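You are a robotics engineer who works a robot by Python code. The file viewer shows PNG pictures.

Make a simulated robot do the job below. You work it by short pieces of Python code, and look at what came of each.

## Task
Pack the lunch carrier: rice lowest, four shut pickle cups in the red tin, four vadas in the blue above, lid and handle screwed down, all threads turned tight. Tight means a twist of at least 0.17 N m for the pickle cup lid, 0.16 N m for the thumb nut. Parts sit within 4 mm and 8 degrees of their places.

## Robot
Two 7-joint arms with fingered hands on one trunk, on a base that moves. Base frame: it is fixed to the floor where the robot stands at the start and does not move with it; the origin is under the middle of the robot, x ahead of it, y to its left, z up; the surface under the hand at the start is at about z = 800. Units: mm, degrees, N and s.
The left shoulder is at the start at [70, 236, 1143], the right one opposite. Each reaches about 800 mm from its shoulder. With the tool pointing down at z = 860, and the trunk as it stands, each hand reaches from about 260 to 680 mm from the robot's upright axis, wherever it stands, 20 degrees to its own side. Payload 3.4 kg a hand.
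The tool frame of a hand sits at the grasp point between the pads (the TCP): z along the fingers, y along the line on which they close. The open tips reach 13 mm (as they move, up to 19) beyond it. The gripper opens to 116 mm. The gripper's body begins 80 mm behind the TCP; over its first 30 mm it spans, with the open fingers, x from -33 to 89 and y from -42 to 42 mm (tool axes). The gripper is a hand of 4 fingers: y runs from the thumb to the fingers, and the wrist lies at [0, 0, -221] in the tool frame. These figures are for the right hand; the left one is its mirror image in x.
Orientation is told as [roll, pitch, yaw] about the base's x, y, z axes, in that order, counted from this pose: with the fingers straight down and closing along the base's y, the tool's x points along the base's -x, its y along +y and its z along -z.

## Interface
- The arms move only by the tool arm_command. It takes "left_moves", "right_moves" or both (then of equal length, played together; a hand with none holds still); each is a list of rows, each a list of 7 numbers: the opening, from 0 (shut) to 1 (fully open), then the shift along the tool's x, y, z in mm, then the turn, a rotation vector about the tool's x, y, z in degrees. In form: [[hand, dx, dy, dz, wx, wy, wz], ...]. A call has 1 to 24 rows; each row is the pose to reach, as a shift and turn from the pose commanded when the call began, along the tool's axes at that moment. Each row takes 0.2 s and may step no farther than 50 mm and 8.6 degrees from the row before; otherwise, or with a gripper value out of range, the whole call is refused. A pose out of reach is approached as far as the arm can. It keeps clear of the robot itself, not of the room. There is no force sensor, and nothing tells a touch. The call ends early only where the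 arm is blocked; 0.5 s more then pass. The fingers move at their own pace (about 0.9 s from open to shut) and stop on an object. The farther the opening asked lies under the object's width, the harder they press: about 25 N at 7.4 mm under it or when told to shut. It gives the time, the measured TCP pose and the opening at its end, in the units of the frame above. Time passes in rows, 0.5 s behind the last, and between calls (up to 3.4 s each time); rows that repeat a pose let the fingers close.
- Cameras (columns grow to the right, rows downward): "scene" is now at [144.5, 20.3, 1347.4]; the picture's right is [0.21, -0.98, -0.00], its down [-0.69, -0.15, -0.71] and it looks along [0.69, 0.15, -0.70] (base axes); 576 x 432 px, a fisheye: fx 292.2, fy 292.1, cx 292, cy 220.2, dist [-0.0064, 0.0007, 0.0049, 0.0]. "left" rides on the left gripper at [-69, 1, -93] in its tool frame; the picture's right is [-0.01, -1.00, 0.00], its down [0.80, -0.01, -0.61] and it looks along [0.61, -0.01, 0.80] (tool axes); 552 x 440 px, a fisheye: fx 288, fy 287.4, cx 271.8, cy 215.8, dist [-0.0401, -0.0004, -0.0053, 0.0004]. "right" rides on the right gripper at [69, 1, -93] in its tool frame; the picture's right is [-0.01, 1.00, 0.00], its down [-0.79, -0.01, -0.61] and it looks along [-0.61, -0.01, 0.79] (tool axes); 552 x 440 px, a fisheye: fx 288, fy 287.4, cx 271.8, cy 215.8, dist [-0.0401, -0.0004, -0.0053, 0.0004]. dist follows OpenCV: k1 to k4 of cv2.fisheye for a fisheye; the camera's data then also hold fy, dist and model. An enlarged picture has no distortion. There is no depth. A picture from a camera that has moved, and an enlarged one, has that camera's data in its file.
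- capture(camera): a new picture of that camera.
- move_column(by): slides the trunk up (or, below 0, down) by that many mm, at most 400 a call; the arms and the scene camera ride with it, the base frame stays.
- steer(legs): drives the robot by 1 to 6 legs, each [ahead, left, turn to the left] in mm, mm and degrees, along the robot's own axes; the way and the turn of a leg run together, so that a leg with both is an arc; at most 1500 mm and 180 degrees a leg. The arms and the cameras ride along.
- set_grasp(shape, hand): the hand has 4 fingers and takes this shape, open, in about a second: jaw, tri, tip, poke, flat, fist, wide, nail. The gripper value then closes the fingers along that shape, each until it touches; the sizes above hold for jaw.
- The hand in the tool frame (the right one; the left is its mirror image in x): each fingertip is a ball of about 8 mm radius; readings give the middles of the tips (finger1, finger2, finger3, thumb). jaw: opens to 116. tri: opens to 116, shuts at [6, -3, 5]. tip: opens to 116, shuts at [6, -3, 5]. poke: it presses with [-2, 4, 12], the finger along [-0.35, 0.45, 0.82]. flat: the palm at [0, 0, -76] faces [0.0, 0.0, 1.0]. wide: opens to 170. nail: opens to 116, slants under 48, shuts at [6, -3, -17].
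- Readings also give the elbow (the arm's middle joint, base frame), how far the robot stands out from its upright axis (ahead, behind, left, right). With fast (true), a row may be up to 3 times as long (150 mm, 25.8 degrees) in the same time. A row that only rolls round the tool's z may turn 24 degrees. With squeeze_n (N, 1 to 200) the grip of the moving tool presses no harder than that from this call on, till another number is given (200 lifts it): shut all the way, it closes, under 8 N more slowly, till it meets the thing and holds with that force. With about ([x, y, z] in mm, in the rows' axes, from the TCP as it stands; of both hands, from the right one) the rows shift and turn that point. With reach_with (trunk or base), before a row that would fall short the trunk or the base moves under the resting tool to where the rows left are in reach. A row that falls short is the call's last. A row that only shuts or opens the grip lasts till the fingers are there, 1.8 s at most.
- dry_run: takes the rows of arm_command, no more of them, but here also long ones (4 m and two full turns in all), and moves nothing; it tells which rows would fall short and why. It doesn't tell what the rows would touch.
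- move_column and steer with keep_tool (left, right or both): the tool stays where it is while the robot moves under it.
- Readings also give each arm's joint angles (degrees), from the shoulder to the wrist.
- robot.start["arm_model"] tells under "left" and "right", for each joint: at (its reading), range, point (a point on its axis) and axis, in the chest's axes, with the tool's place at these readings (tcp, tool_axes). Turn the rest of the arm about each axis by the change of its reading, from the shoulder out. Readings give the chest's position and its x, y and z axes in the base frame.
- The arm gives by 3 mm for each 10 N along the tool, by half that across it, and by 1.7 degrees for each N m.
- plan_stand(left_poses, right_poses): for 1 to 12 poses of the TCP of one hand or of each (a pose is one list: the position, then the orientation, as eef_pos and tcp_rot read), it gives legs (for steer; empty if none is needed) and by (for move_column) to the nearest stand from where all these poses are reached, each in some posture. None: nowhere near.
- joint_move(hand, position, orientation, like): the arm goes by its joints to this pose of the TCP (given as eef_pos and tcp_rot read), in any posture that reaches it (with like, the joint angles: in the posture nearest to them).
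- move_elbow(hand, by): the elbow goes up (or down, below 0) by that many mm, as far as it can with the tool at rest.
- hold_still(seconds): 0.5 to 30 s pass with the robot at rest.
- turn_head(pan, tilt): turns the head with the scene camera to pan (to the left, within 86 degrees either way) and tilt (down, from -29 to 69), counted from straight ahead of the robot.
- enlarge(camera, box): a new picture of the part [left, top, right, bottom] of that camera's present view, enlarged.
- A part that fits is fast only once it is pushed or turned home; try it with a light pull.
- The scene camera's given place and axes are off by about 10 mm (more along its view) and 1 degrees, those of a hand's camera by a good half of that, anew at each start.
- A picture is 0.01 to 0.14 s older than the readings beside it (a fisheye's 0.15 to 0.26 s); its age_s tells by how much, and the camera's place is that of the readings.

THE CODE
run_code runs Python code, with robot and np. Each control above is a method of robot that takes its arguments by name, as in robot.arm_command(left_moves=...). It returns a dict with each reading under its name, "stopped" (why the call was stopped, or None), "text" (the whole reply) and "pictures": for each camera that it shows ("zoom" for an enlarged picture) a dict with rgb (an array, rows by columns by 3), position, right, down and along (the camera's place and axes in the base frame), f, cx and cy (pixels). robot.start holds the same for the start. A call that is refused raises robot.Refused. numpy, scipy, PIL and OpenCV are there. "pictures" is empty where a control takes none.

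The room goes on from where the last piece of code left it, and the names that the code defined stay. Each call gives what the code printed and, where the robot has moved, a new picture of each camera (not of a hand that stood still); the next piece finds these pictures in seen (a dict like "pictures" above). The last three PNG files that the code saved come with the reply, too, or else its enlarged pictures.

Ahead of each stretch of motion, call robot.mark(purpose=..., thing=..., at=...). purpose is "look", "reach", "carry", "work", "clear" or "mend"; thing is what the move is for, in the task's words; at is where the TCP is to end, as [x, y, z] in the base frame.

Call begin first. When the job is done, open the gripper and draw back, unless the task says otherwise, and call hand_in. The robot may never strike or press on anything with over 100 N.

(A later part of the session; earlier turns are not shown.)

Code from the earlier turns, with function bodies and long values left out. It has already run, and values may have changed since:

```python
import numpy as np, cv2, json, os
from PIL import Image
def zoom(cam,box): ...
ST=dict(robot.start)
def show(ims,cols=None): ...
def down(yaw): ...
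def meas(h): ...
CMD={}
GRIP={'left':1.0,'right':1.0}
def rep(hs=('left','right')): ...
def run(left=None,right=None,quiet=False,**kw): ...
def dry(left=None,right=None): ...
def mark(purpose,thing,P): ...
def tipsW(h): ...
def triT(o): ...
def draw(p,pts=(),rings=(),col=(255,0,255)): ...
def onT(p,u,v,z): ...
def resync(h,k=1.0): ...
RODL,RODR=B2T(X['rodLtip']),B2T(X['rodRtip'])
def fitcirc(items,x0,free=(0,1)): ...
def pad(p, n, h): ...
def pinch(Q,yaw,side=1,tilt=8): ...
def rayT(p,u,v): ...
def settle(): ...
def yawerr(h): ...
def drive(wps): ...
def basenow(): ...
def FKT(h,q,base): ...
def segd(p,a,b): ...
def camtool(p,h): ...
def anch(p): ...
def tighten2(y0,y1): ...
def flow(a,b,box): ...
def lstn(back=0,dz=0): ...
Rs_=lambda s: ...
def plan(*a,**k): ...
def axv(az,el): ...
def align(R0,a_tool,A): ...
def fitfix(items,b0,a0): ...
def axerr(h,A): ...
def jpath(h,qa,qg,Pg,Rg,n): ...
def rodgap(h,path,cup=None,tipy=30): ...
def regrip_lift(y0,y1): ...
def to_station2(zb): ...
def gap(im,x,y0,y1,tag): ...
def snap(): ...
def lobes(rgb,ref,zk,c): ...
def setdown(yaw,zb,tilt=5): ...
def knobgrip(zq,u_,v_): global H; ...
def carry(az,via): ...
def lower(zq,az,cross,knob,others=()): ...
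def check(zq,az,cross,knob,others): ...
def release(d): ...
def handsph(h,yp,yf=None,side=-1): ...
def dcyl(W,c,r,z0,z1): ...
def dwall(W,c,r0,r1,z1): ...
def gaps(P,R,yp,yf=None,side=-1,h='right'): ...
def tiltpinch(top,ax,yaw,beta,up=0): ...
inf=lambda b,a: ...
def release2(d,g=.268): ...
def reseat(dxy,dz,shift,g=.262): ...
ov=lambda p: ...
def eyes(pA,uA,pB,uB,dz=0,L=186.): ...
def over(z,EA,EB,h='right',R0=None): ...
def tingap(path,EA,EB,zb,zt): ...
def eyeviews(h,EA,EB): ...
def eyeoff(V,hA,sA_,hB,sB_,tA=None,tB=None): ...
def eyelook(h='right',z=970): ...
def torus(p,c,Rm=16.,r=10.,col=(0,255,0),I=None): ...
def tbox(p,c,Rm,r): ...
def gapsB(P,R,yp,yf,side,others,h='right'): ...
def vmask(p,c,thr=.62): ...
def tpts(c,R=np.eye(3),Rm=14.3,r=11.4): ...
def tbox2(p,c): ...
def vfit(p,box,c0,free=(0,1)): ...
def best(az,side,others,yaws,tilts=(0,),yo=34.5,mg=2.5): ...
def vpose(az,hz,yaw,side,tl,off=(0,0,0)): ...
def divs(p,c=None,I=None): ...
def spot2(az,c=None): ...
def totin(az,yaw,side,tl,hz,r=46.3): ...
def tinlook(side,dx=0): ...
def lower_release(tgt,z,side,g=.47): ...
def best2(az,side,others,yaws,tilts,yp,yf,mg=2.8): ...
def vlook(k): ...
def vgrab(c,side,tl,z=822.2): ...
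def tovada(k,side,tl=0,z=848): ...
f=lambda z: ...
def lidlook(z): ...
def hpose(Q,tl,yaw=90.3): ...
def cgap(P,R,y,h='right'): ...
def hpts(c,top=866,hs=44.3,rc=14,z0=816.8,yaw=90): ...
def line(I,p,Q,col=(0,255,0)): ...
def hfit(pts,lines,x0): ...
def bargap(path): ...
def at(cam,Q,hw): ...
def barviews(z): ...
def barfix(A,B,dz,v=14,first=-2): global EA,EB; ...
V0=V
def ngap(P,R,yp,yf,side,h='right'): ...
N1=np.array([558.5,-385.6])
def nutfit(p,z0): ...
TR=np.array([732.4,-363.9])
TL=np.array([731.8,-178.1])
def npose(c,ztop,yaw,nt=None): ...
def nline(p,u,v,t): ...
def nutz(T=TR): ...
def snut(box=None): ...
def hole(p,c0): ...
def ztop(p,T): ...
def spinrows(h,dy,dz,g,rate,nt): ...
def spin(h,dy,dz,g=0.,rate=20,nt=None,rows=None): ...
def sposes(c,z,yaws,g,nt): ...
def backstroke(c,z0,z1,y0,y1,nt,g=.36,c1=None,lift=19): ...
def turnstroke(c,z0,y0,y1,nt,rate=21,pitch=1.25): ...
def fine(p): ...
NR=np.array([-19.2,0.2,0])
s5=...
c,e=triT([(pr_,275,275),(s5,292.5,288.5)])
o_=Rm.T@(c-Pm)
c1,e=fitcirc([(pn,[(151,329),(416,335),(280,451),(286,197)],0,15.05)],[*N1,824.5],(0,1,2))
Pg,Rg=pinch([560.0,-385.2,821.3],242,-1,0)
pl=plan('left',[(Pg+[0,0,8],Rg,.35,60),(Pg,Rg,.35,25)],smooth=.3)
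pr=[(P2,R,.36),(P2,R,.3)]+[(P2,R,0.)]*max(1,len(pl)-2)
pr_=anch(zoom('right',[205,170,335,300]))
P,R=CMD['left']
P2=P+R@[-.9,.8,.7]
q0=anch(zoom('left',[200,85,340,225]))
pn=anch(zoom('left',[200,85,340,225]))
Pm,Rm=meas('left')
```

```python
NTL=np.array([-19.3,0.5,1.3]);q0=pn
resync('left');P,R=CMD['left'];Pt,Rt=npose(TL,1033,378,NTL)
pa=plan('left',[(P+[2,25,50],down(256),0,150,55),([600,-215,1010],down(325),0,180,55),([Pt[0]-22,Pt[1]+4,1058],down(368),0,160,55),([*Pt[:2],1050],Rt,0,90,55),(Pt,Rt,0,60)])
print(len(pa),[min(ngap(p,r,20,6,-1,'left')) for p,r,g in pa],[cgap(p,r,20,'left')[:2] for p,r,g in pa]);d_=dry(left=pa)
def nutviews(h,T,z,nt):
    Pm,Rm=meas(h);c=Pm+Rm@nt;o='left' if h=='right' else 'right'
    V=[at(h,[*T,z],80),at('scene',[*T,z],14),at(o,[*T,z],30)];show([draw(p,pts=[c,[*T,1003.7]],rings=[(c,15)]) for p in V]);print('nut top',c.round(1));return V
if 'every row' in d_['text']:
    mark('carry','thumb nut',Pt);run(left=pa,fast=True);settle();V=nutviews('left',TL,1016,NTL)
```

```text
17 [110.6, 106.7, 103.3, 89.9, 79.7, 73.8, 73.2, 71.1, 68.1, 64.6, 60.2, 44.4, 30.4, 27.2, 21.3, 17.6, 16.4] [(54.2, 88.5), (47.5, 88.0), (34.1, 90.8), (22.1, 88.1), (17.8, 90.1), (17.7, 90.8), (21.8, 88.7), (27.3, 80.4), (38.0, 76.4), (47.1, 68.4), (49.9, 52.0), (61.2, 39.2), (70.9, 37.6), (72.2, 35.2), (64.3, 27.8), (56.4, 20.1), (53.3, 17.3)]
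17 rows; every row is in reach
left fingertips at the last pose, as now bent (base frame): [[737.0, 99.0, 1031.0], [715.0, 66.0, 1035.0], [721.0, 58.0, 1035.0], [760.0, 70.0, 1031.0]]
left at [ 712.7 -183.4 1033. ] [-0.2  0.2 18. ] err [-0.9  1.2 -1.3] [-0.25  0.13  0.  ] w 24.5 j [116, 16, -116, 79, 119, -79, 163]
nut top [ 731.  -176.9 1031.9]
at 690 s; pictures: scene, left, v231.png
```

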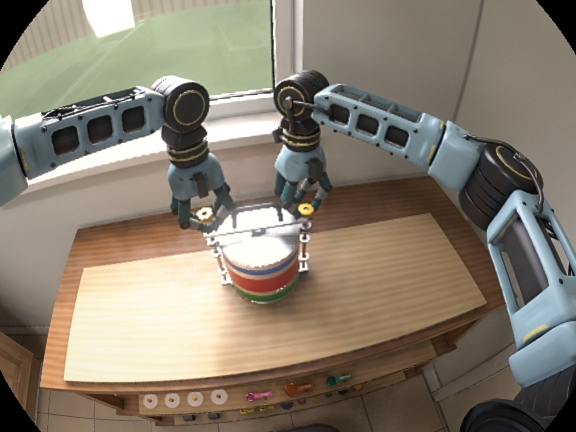

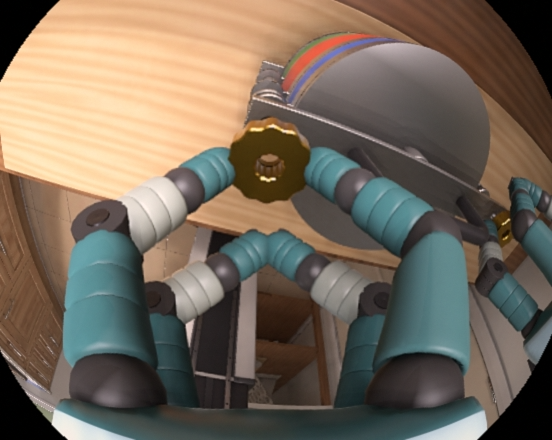

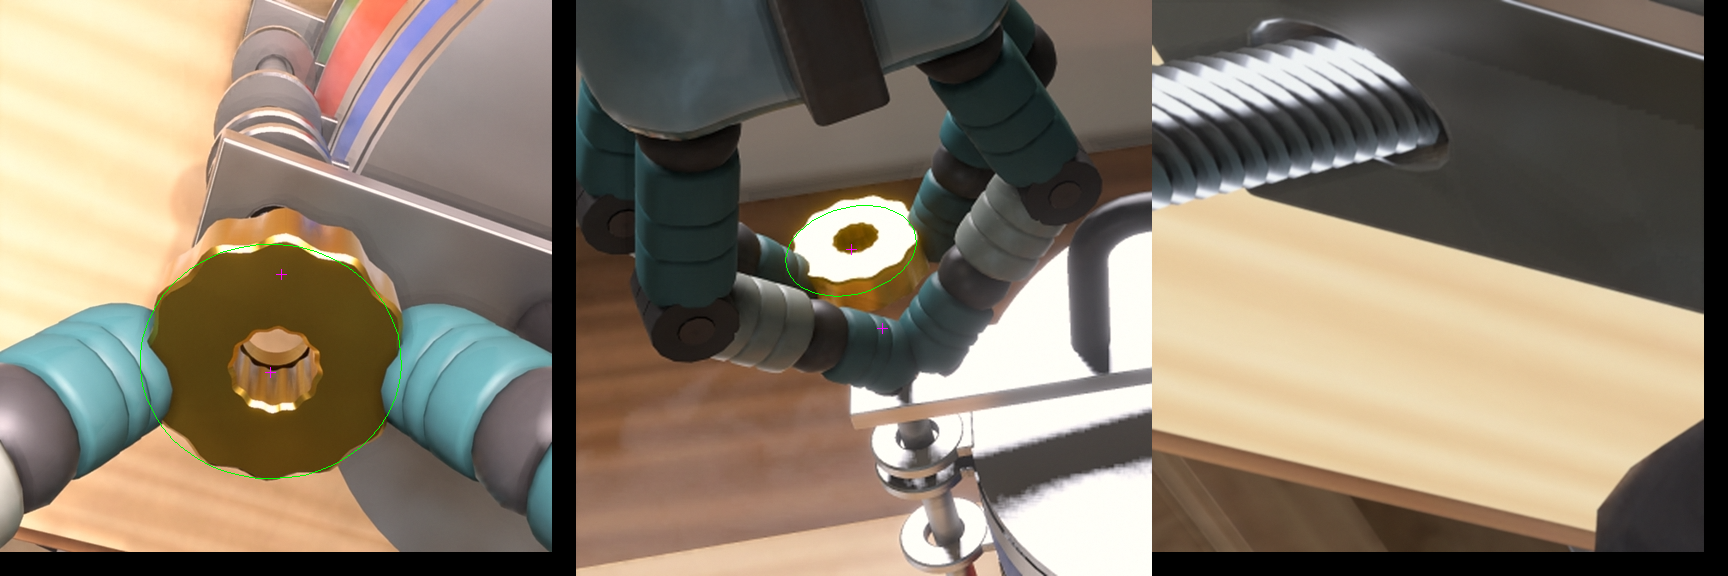

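```python
c,e=triT([(V[0],275,370),(V[1],279,237)]);print('nut',c,e)
for z in(1032,1033,1034,1035): print(z,onT(V[1],279,237,z),onT(V[0],275,370,z))
sa=at('scene',[*RODL[:2],988],16)
print('old corners',onT(V0[0],249,264,987),onT(V0[0],251,331,987),'old hole',onT(V0[0],296,289,987),'old tip',onT(V0[0],282,246,1003.7))
print('hand corner',onT(V[0],226,131,987),'far edge',onT(V[0],548,246,987),'end edge',onT(V[0],199,238,987),'hole rim',onT(V[0],271,206,987))
hb=anch(zoom('left',[235,50,325,140]))
show([V0[0]['rgb'],sa['rgb'],hb['rgb']])
```

```text
nut [ 732.8 -177.5 1034. ] [0.7 0.7]
1032 [ 735.1 -177.8 1032. ] [ 731.6 -177.2 1032. ]
1033 [ 734.1 -178.  1033. ] [ 732.1 -177.  1033. ]
1034 [ 733.  -178.2 1034. ] [ 732.6 -176.9 1034. ]
1035 [ 731.9 -178.4 1035. ] [ 733.1 -176.7 1035. ]
old corners [ 743.4 -166.5  987. ] [ 720.4 -167.1  987. ] old hole [ 732.3 -178.1  987. ] old tip [ 731.5 -178.2 1003.7]
hand corner [ 743.5 -165.8  987. ] far edge [ 743.2 -218.9  987. ] end edge [ 727.  -166.3  987. ] hole rim [ 735.3 -175.4  987. ]
at 692 s; pictures: v232.png
```

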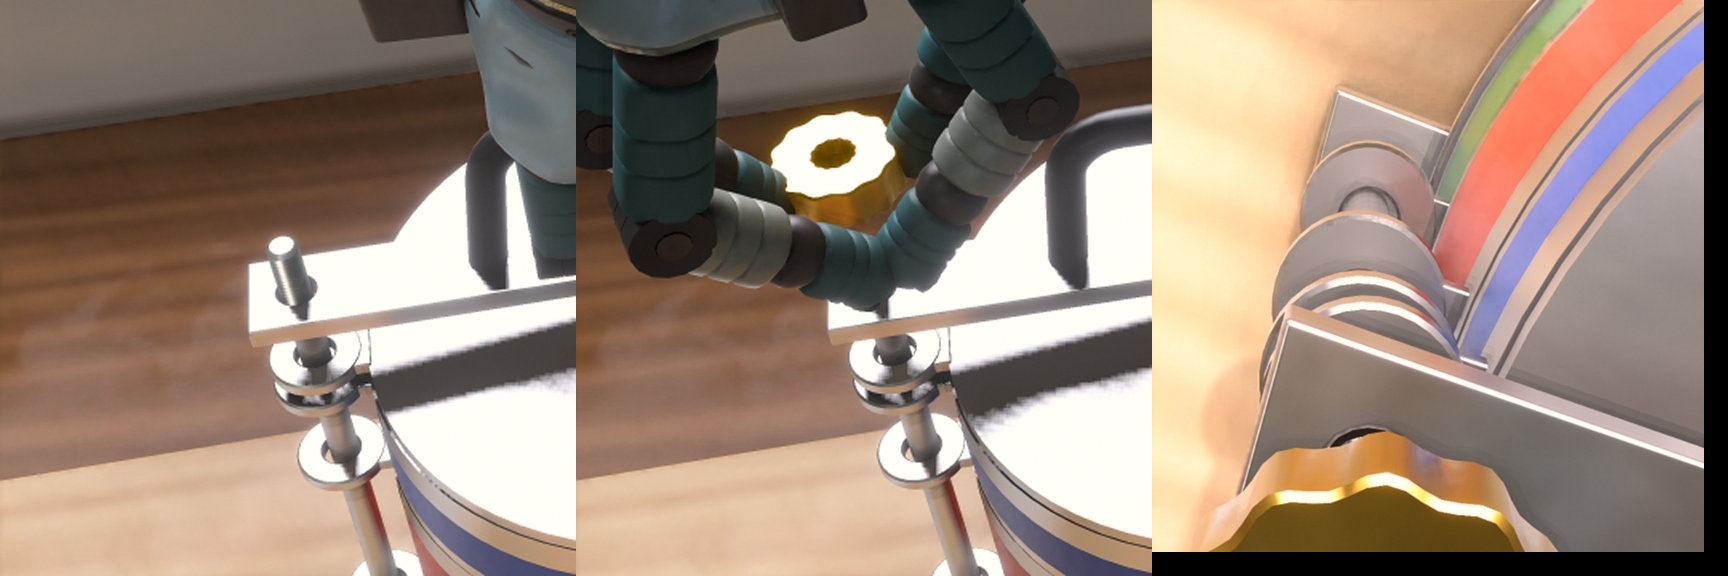

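```python
sh=onT(sa,254,330,987)-onT(V0[0],251,331,987);print('shift',sh,onT(sa,344,452,925)-onT(V0[0],341,453,925))
TL2=np.array([731.7,-178.15])+sh[:2]
Pm,Rm=meas('left');cn=np.array([732.7,-178.0,1034.3]);d=np.r_[TL2-cn[:2],0];print(d)
P,R=CMD['left'];P2=P+d+[0,0,-13]
mark('carry','thumb nut',P2);run(left=plan('left',[(P+d+[0,0,-6],R,0,25),(P2,R,0,18)],smooth=.3))
V=[anch(zoom('left',[200,85,340,225])),at('scene',[*TL,1012],14)];show([p['rgb'] for p in V])
```

```text
shift [-0.1 -0.2  0. ] [0. 0. 0.]
[-1.1  -0.35  0.  ]
left at [ 712.  -183.3 1020.2] [-0.3  0.1 18. ] err [-0.5  1.6 -1.1] [-0.32  0.    0.  ] w 23.8 j [115, 16, -116, 80, 118, -77, 164]
at 694 s; pictures: scene, left, v233.png
```

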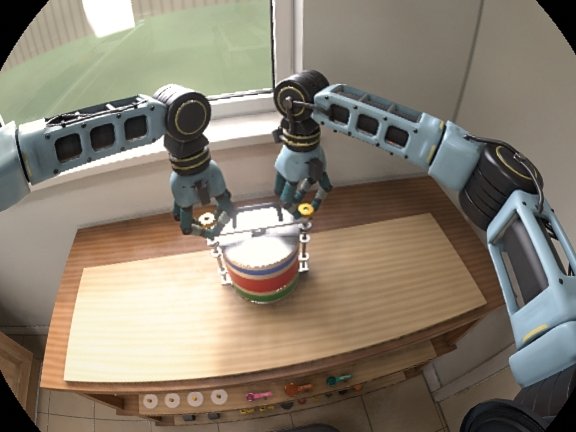

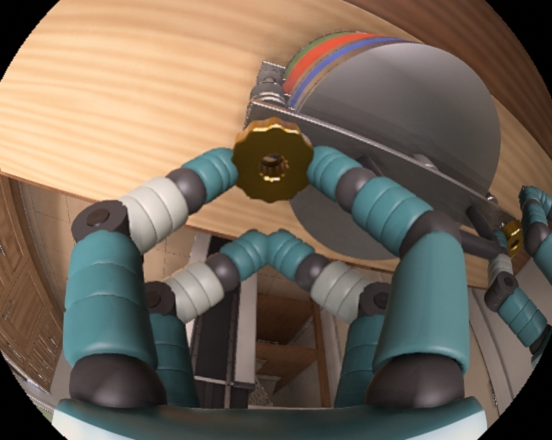

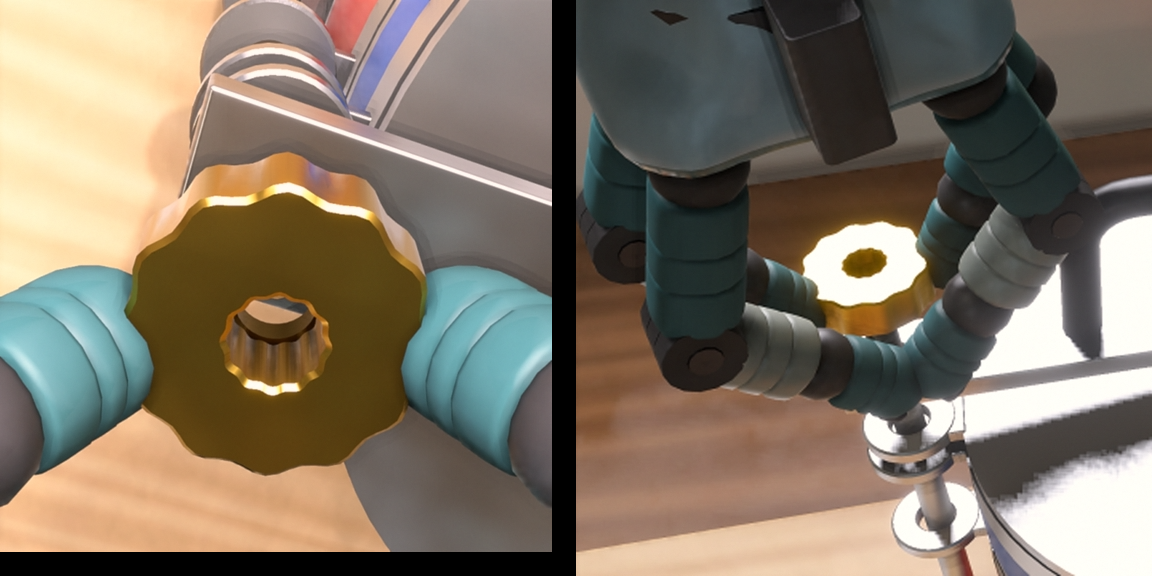

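```python
V=[anch(zoom('left',[200,85,340,225])),at('scene',[*TL,1012],14)];show([draw(p,pts=[[*TL2,1021.3],[*TL2,1003.7],[743.4,-166.7,987]]) for p in V]);print(ST['left_fingertips'])
```

```text
[[-18.4, 17.0, 3.1], [19.0, 4.9, -1.3], [19.1, -4.8, -0.8], [-18.6, -21.1, 3.6]]
at 696 s; pictures: v234.png
```

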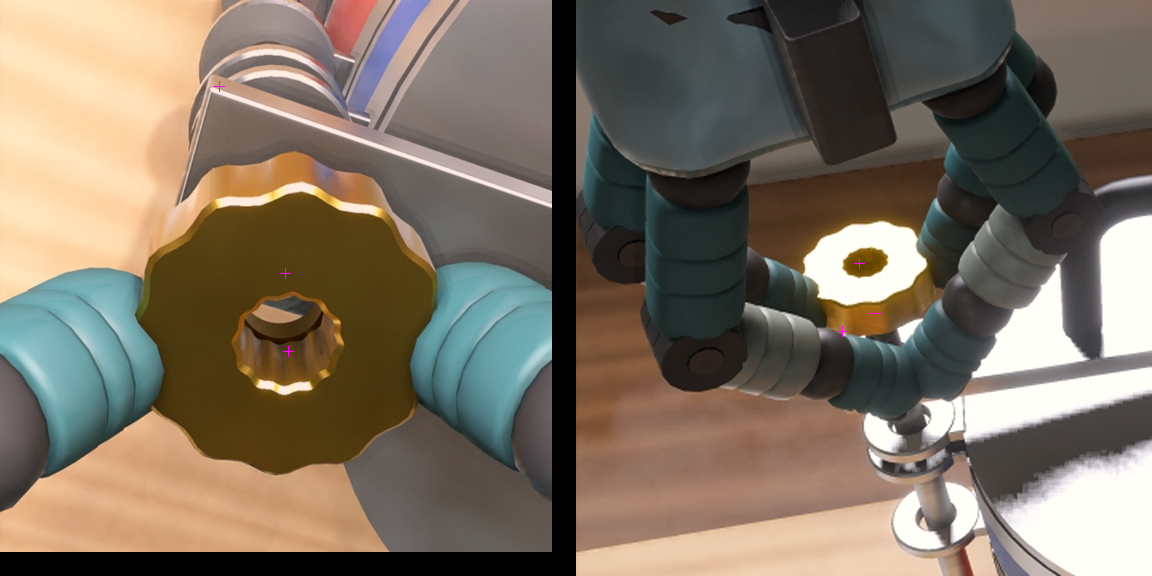

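```python
P,R=CMD['left'];d=np.array([-.4,1.3,0]);P2=P+d+[0,0,-8]
q1=V[0]
run(left=plan('left',[(P+d+[0,0,-1],R,0,8),(P2,R,0,10)],smooth=.2))
V=[anch(zoom('left',[200,85,340,225])),at('scene',[*TL,1012],14)];show([draw(p,pts=[[*TL2,1013.3],[*TL2,1003.7],[743.4,-166.7,987]]) for p in V]);print(ST['left_fingertips'])
```

```text
left at [ 712.  -183.2 1012.2] [-0.1  0.1 18.2] err [-0.1  0.4 -1.1] [-0.13  0.06  0.2 ] w 24.1 j [114, 16, -116, 80, 117, -76, 164]
[[-18.4, 17.0, 3.1], [19.0, 4.9, -1.3], [19.1, -4.8, -0.8], [-18.6, -21.1, 3.6]]
at 700 s; pictures: scene, left, v235.png
```

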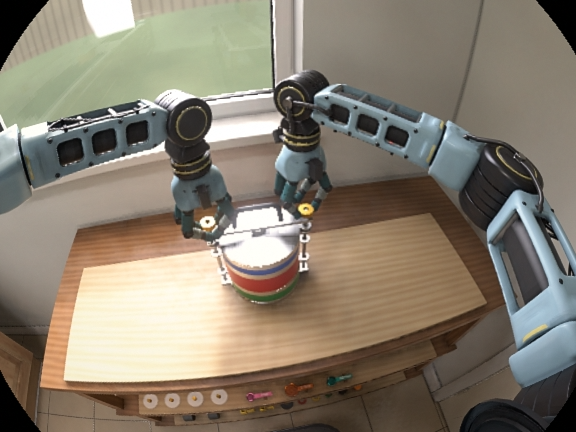

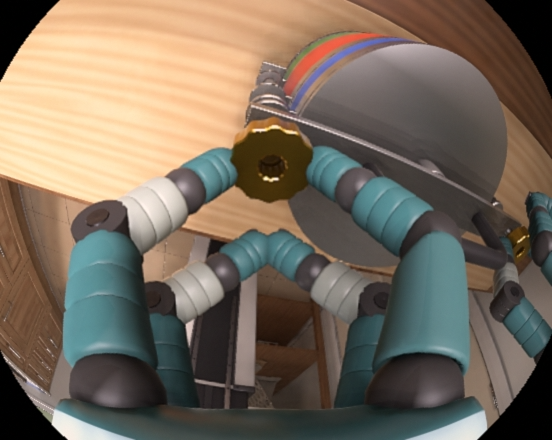

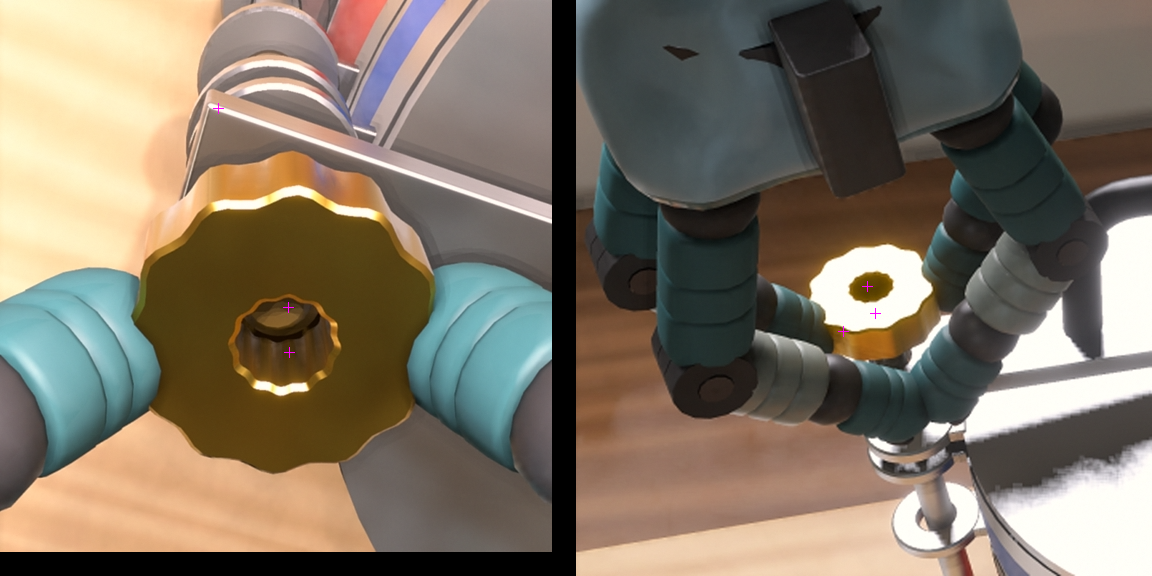

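```python
rep();print(GRIP,ST['clock'] if 'clock' in ST else '');print(ST['left_fingertips'],ST['right_fingertips'])
V=[anch(zoom('left',[200,85,340,225])),at('scene',[*TL,1005],14),anch(zoom('right',[205,170,335,300]))];show([p['rgb'] for p in V])
```

```text
left at [ 712.  -183.2 1012.2] [-0.1  0.1 18.2] err [-0.1  0.4 -1.1] [-0.13  0.06  0.2 ] w 24.1 j [114, 16, -116, 80, 117, -76, 164]
right at [ 749.8 -356.5 1007. ] [  -0.4   -0.4 -160.4] err [ 1.4 -0.9  1.2] [ 0.24  0.51 -0.4 ] w 6.5 j [92, 25, -85, 74, -90, 96, -62]
{'left': 0.0, 'right': 0.0} 699.8
[[-18.4, 17.0, 3.1], [19.0, 4.9, -1.3], [19.1, -4.8, -0.8], [-18.6, -21.1, 3.6]] [[18.9, 5.3, 4.2], [-18.9, 19.2, 4.4], [-19.2, -18.4, 3.9], [18.8, -3.2, 3.7]]
at 702 s; pictures: v236.png
```

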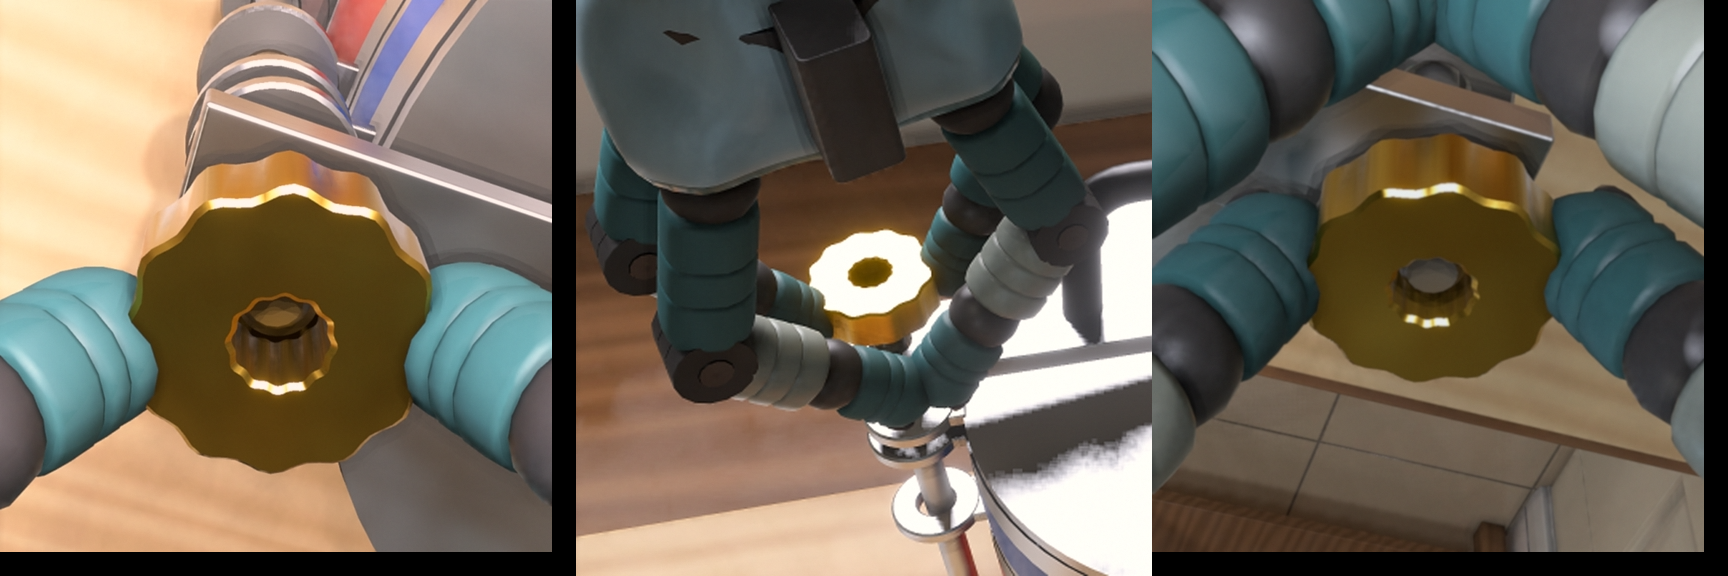

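```python
def holez(p,T,u,v):
    o_,dv=rayT(p,u,v);return (o_+dv*(T[0]-o_[0])/dv[0]).round(2)
print('before',holez(V[1],TL2,294.5,271.5))
P,R=CMD['left'];P2=P+[0,.2,-6.8]
mark('carry','thumb nut',P2);run(left=plan('left',[(P2,R,0,10)],smooth=.2))
W=[anch(zoom('left',[200,85,340,225])),at('scene',[*TL,1005],14)];show([W[0]['rgb'],draw(W[1],pts=[[*TL2,1008]])]);print(ST['left_fingertips'])
```

```text
before [ 731.6  -179.1  1012.85]
left at [ 712.7 -183.5 1009. ] [-0.2  0.1 18.1] err [ 0.6 -0.1  2.5] [-0.22  0.03  0.1 ] w 24.1 j [114, 16, -116, 80, 117, -76, 164]
[[-18.4, 17.0, 3.1], [19.0, 4.9, -1.3], [19.1, -4.8, -0.8], [-19.4, -19.7, 3.0]]
at 704 s; pictures: scene, left, v237.png
```

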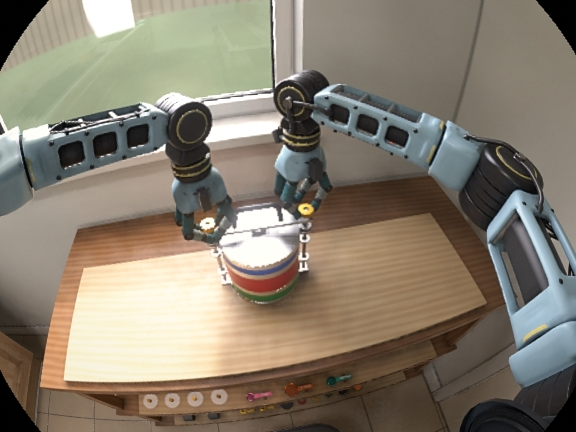

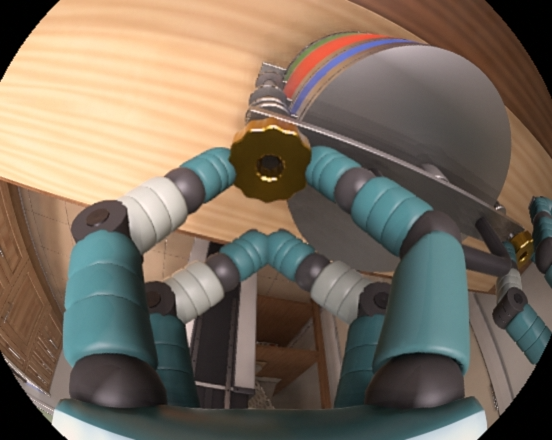

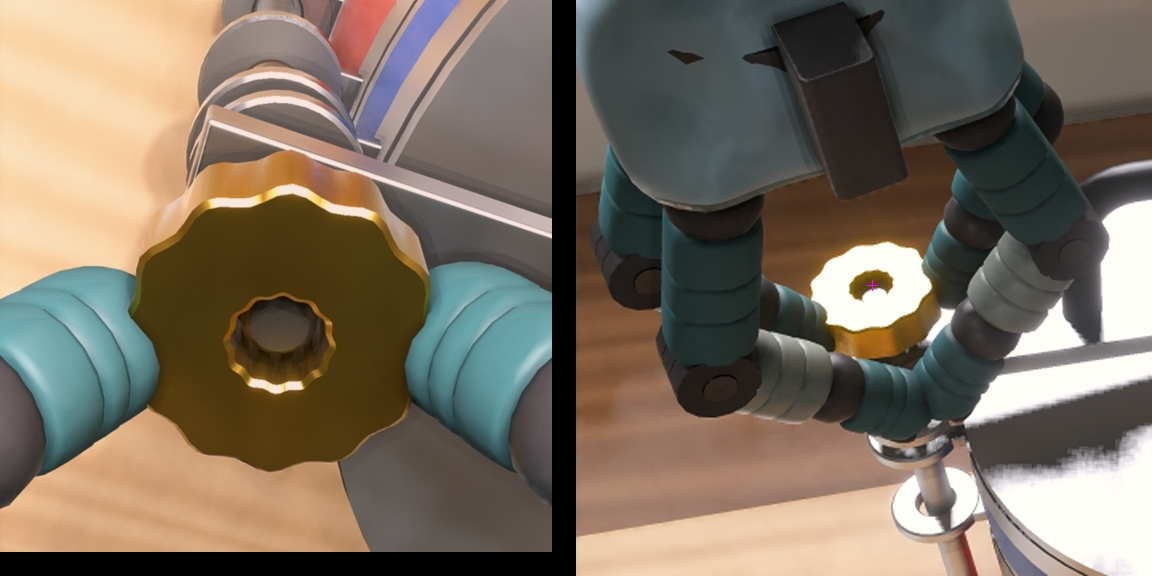

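```python
NL=np.array([-19.2,-.4,0]);P,R=CMD['left'];cL=P+R@NL
tl=turnstroke(cL,P[2],378,160,NL,rate=19)
mark('work','thumb nut',tl[-1][0]);run(left=tl,fast=True)
def twoviews():
    V=[anch(zoom('left',[200,85,340,225])),at('scene',[*TL,1005],14),anch(zoom('right',[205,170,335,300])),at('scene',[*TR,1005],14)];return V
V=twoviews();show([p['rgb'] for p in V],2);print(ST['left_fingertips'],ST['right_fingertips'],cL)
```

```text
left at [ 749.1 -183.9 1006.9] [  0.4  -0.2 160.5] err [0.7 0.9 1.2] [-0.31  0.32  0.5 ] w 24.1 j [101, 14, -100, 67, 103, -87, -58]
[[-18.9, 18.3, 3.1], [19.0, 4.9, -1.3], [19.1, -4.8, -0.8], [-17.8, -19.7, 2.5]] [[18.9, 5.3, 4.2], [-18.9, 19.2, 4.4], [-19.2, -18.4, 3.9], [18.8, -3.2, 3.7]] [ 730.48300964 -177.83685256 1006.5       ]
at 708 s; pictures: scene, left, v238.png
```

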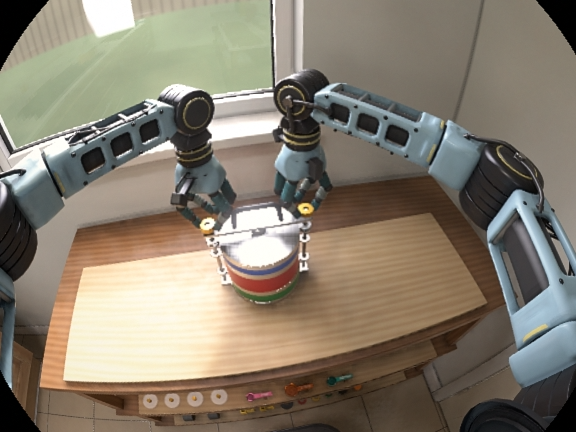

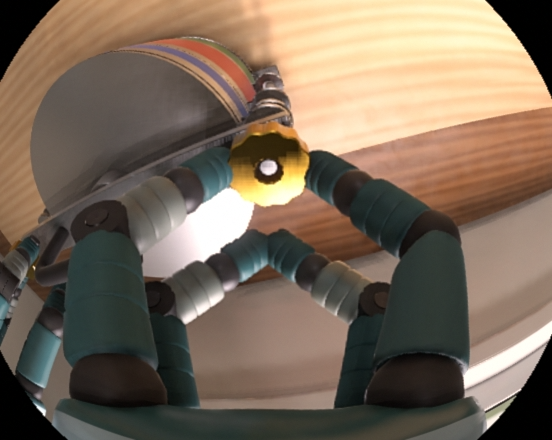

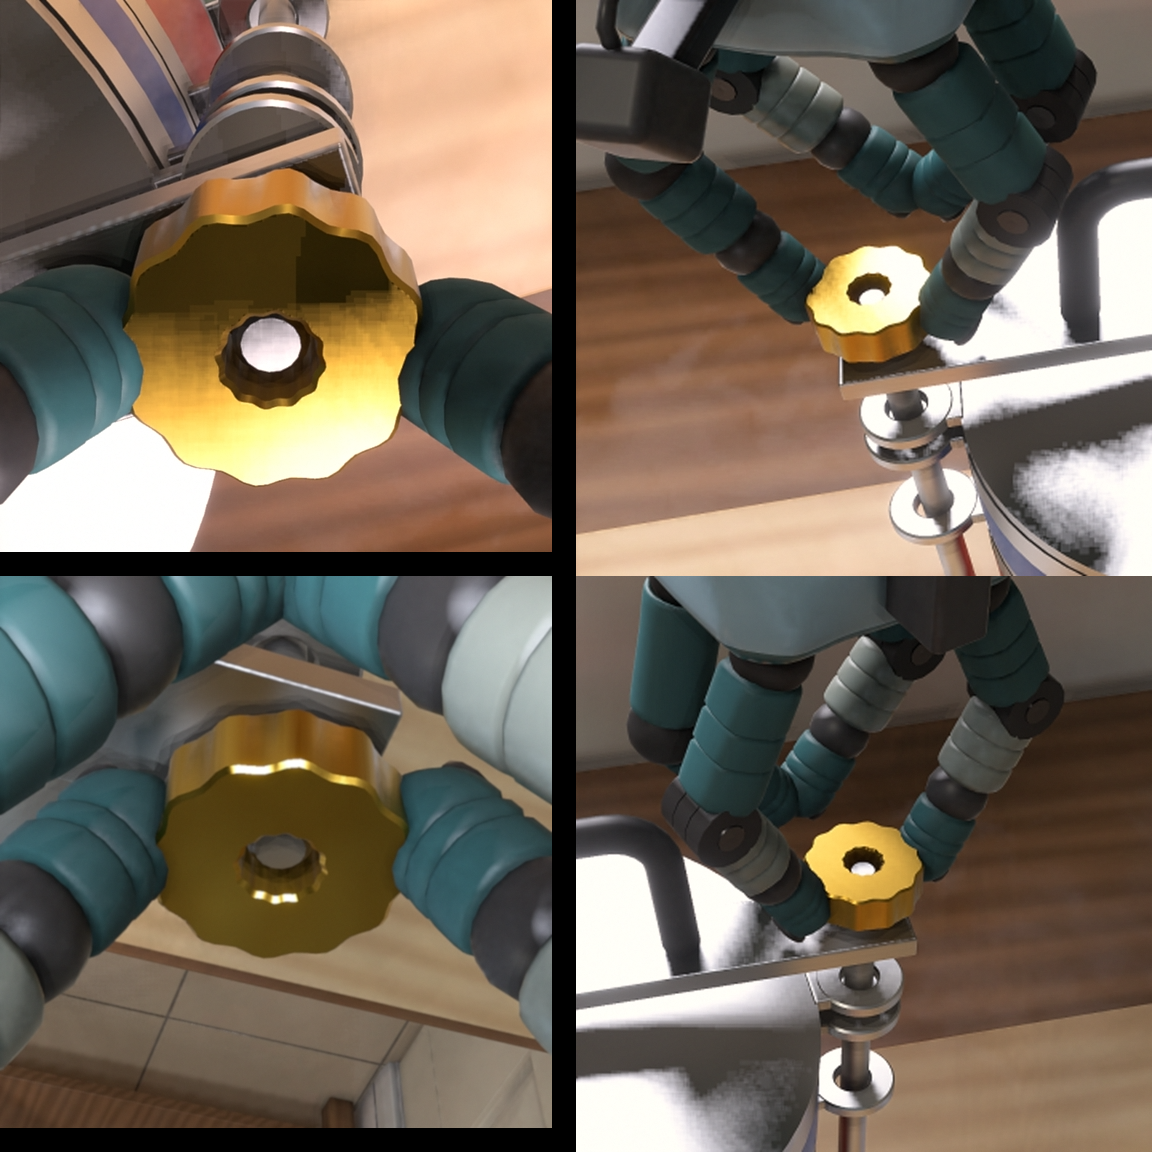

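```python
P,R=CMD['right'];AX={'right':P+R@NR,'left':cL};NN={'right':NR,'left':NL};YW={'right':(200,-20),'left':(380,160)}
ZC={'right':P[2],'left':1007.1};TURN={'right':225,'left':218}
def half(t,close=True,dzb=0):
    b='left' if t=='right' else 'right';y0,y1=YW[t]
    pt=turnstroke(AX[t],CMD[t][0][2],y0,y1,NN[t],rate=18);hi,lo=YW[b]
    pb=backstroke(AX[b],CMD[b][0][2],ZC[b]+dzb,lo,hi,NN[b])
    pt=pad(pt,1,t);n=max(len(pt),len(pb));pb+=[pb[-1]]*(n-len(pb));pt+=[pt[-1]]*(n-len(pt))
    mark('work','thumb nut',pt[-1][0])
    run(**{b:pb[:1]},quiet=True);ft=np.array(ST[b+'_fingertips']);yy=np.abs(ft[ft[:,0]<0,1]).min()
    if yy<24.5: print('not open',ft);raise RuntimeError
    if close: pb+=[(pb[-1][0],pb[-1][1],0.)];pt+=[pt[-1]]
    run(**{t:pt[1:],b:pb[1:]},fast=True,quiet=True)
    ZC[t]-=1.25*(y0-y1)/360;TURN[t]+=y0-y1
    for h in(t,b):
        ft=np.array(ST[h+'_fingertips']);print(h,'turned',TURN[h],'lag %.2f'%yawerr(h),'err',(meas(h)[0]-CMD[h][0]).round(1),'tips',ft[ft[:,0]<0].round(1).tolist(),'j7',ST[h+'_joint angles'][6])
half('right',close=False)
V=twoviews();Pm,Rm=meas('left');show([draw(V[0],pts=[Pm+Rm@[-19.2,-.4,1.3]])]+[p['rgb'] for p in V[1:]],2)
```

```text
right turned 445 lag -0.10 err [ 2.9 -1.5  2.5] tips [[-18.9, 19.2, 4.4], [-19.2, -18.4, 3.9]] j7 164.8
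left turned 218 lag 0.20 err [-0.2 -0.1  0.7] tips [[-18.9, 28.0, 5.2], [-18.7, -29.0, 4.3]] j7 165.7
at 713 s; pictures: scene, right, left, v239.png
```

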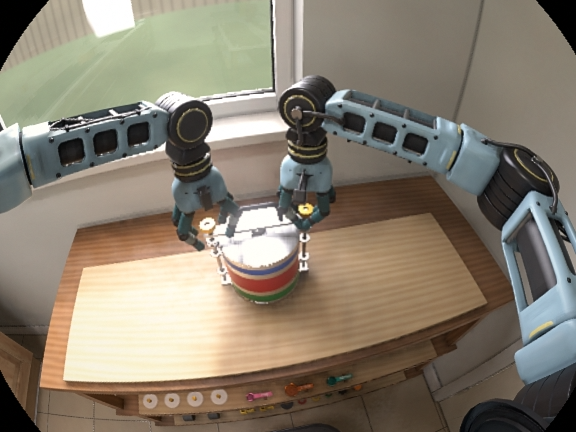

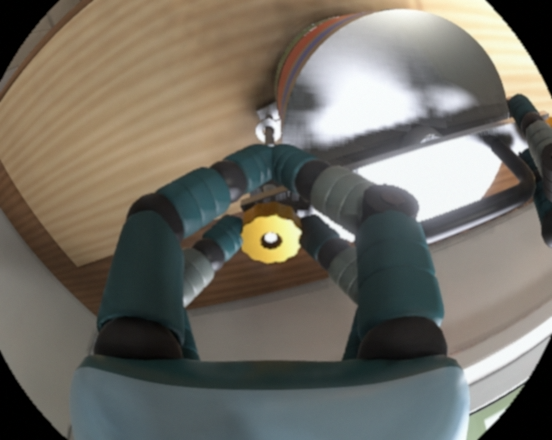

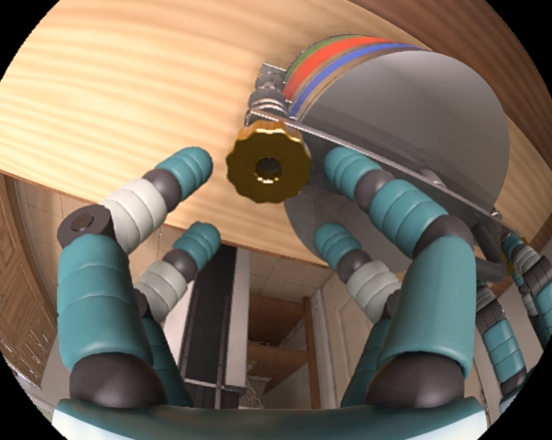

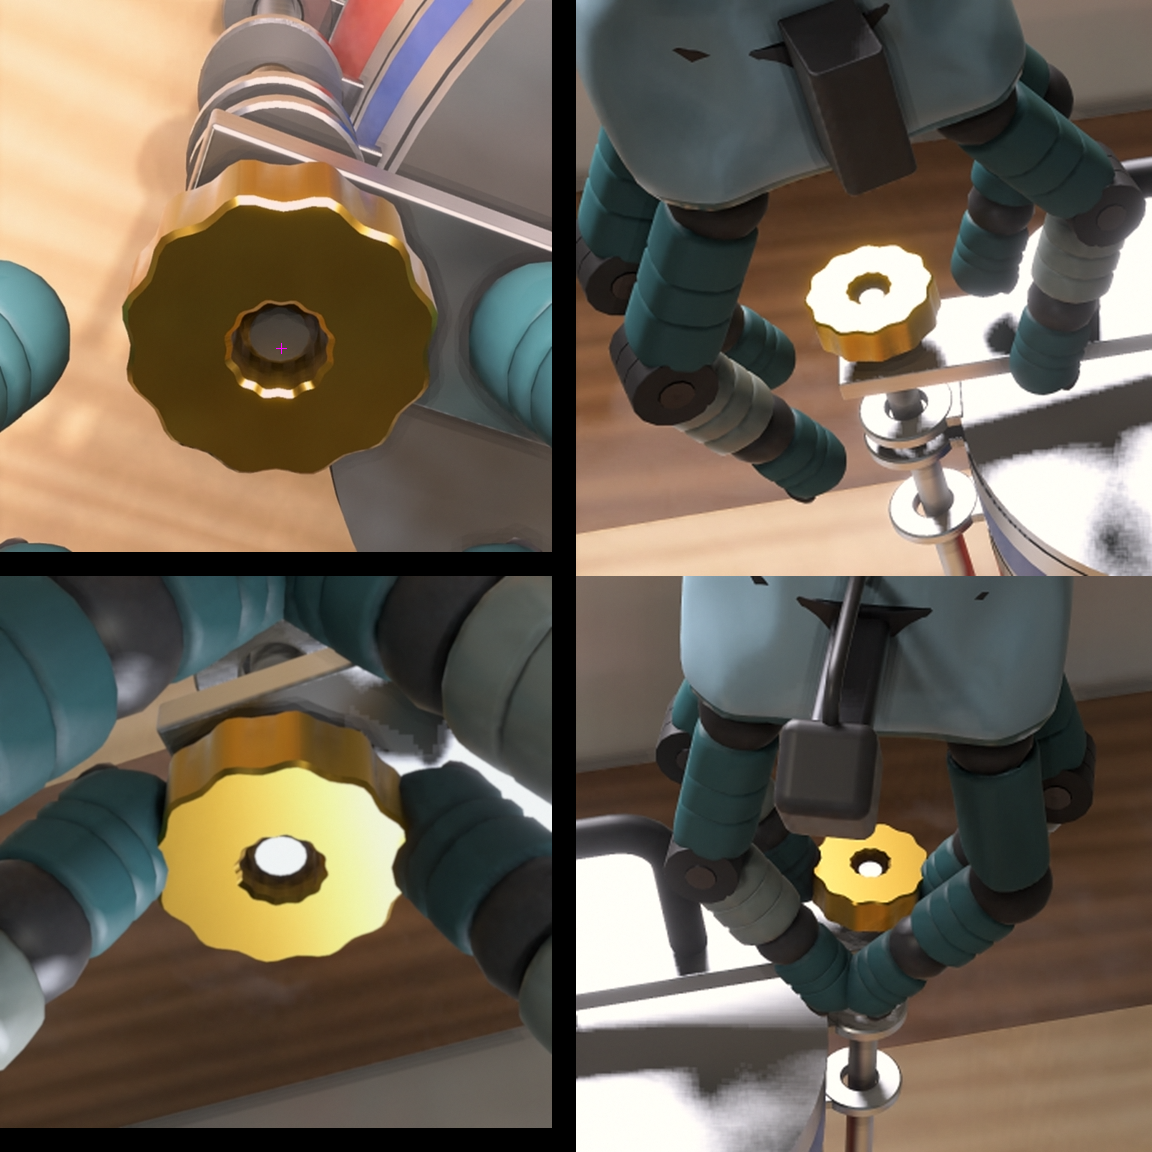

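```python
Vr2=V[2];Vl1=V[0]
P,R=CMD['left'];run(left=[(P,R,0.)],quiet=True)
half('left');half('right')
V=twoviews();show([p['rgb'] for p in V],2)
```

```text
left turned 438 lag -0.10 err [ 0.8  0.3 -0.4] tips [[-18.9, 17.5, 4.1], [-19.3, -19.2, 3.3]] j7 -57.8
right turned 445 lag -0.10 err [2.5 0.  0.8] tips [[-19.2, 19.0, 4.5], [-19.0, -17.5, 4.7]] j7 -61.7
right turned 665 lag -0.00 err [ 2.3 -0.2  0. ] tips [[-19.2, 19.0, 4.5], [-19.0, -17.5, 4.7]] j7 164.9
left turned 438 lag 0.10 err [-0.7  0.5 -0.4] tips [[-19.2, 22.2, 4.5], [-19.3, -21.6, 4.7]] j7 165.2
at 731 s; pictures: scene, left, v240.png
```

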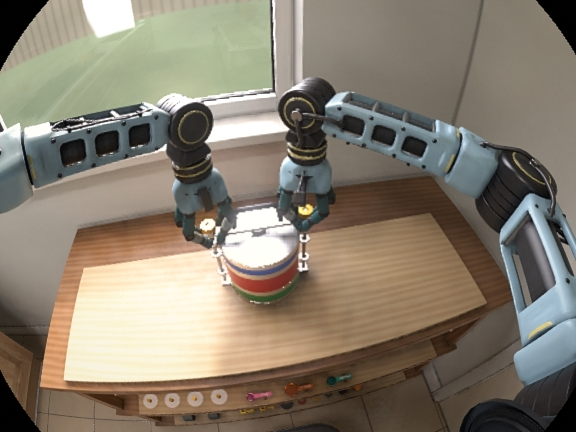

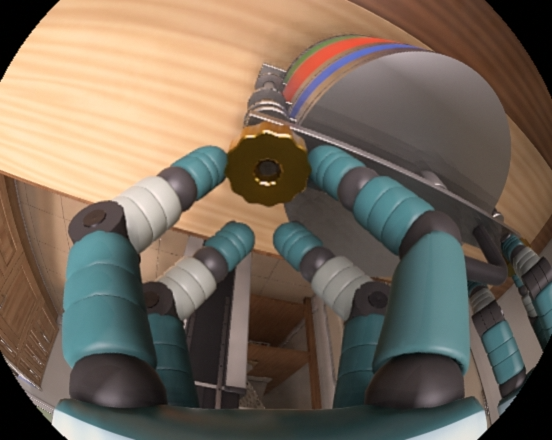

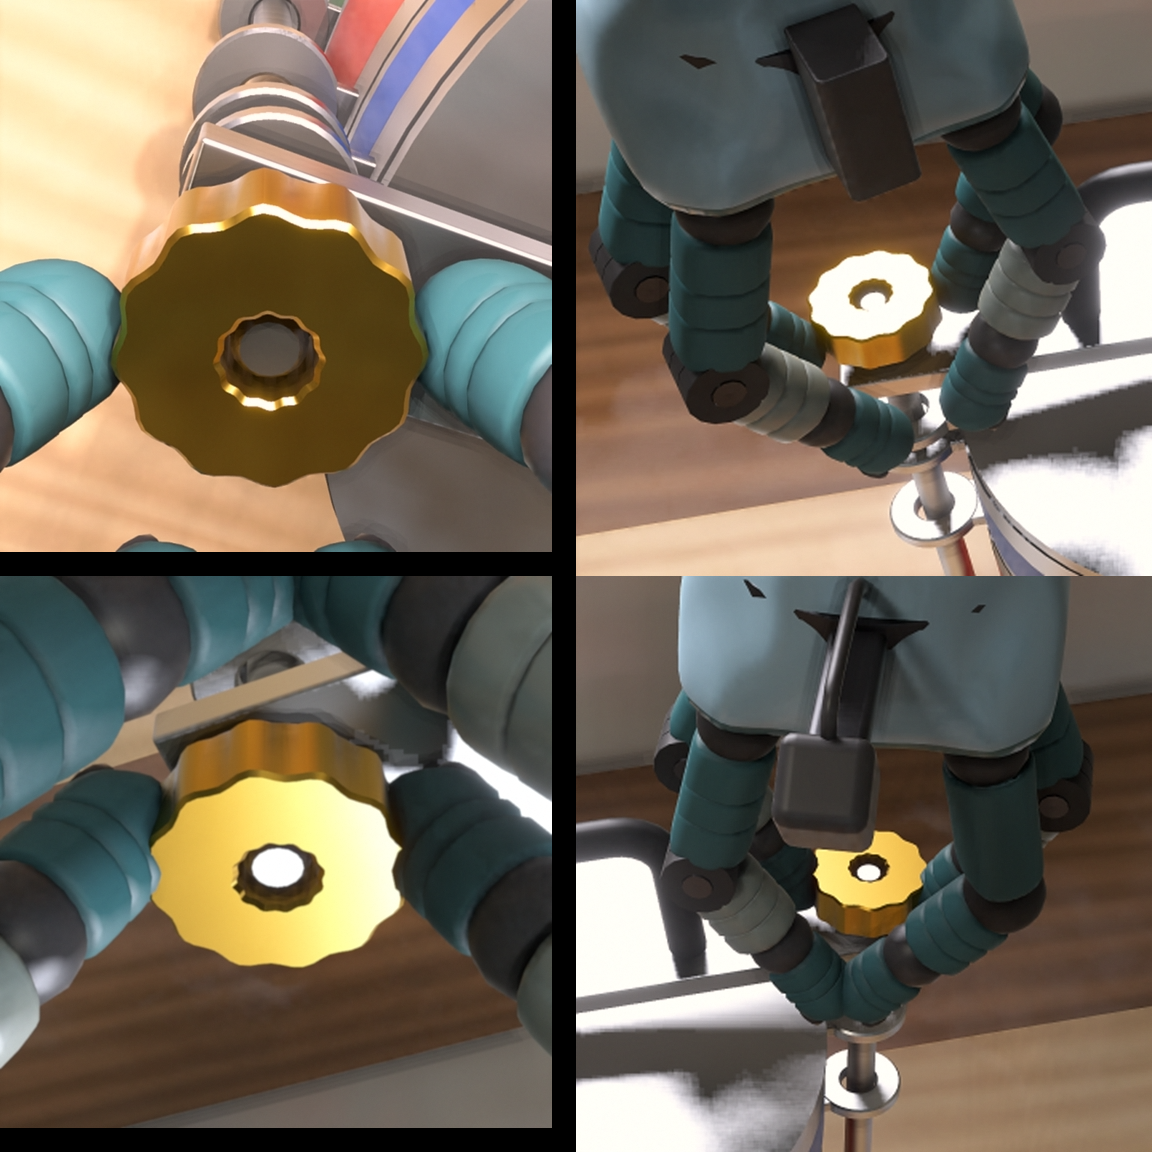

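```python
def crop(p,u,v,k=5,hw=55): return Image.fromarray(p['rgb'][v-hw:v+hw,u-hw:u+hw]).resize((2*hw*k,2*hw*k),Image.BICUBIC)
zl=anch(zoom('left',[200,85,340,225]))
show([crop(Vr2,280,295),crop(V[2],280,300),crop(W[0],280,343),crop(Vl1,280,350),crop(zl,270,360)],3)
```

```text
at 731 s; pictures: v241.png
```

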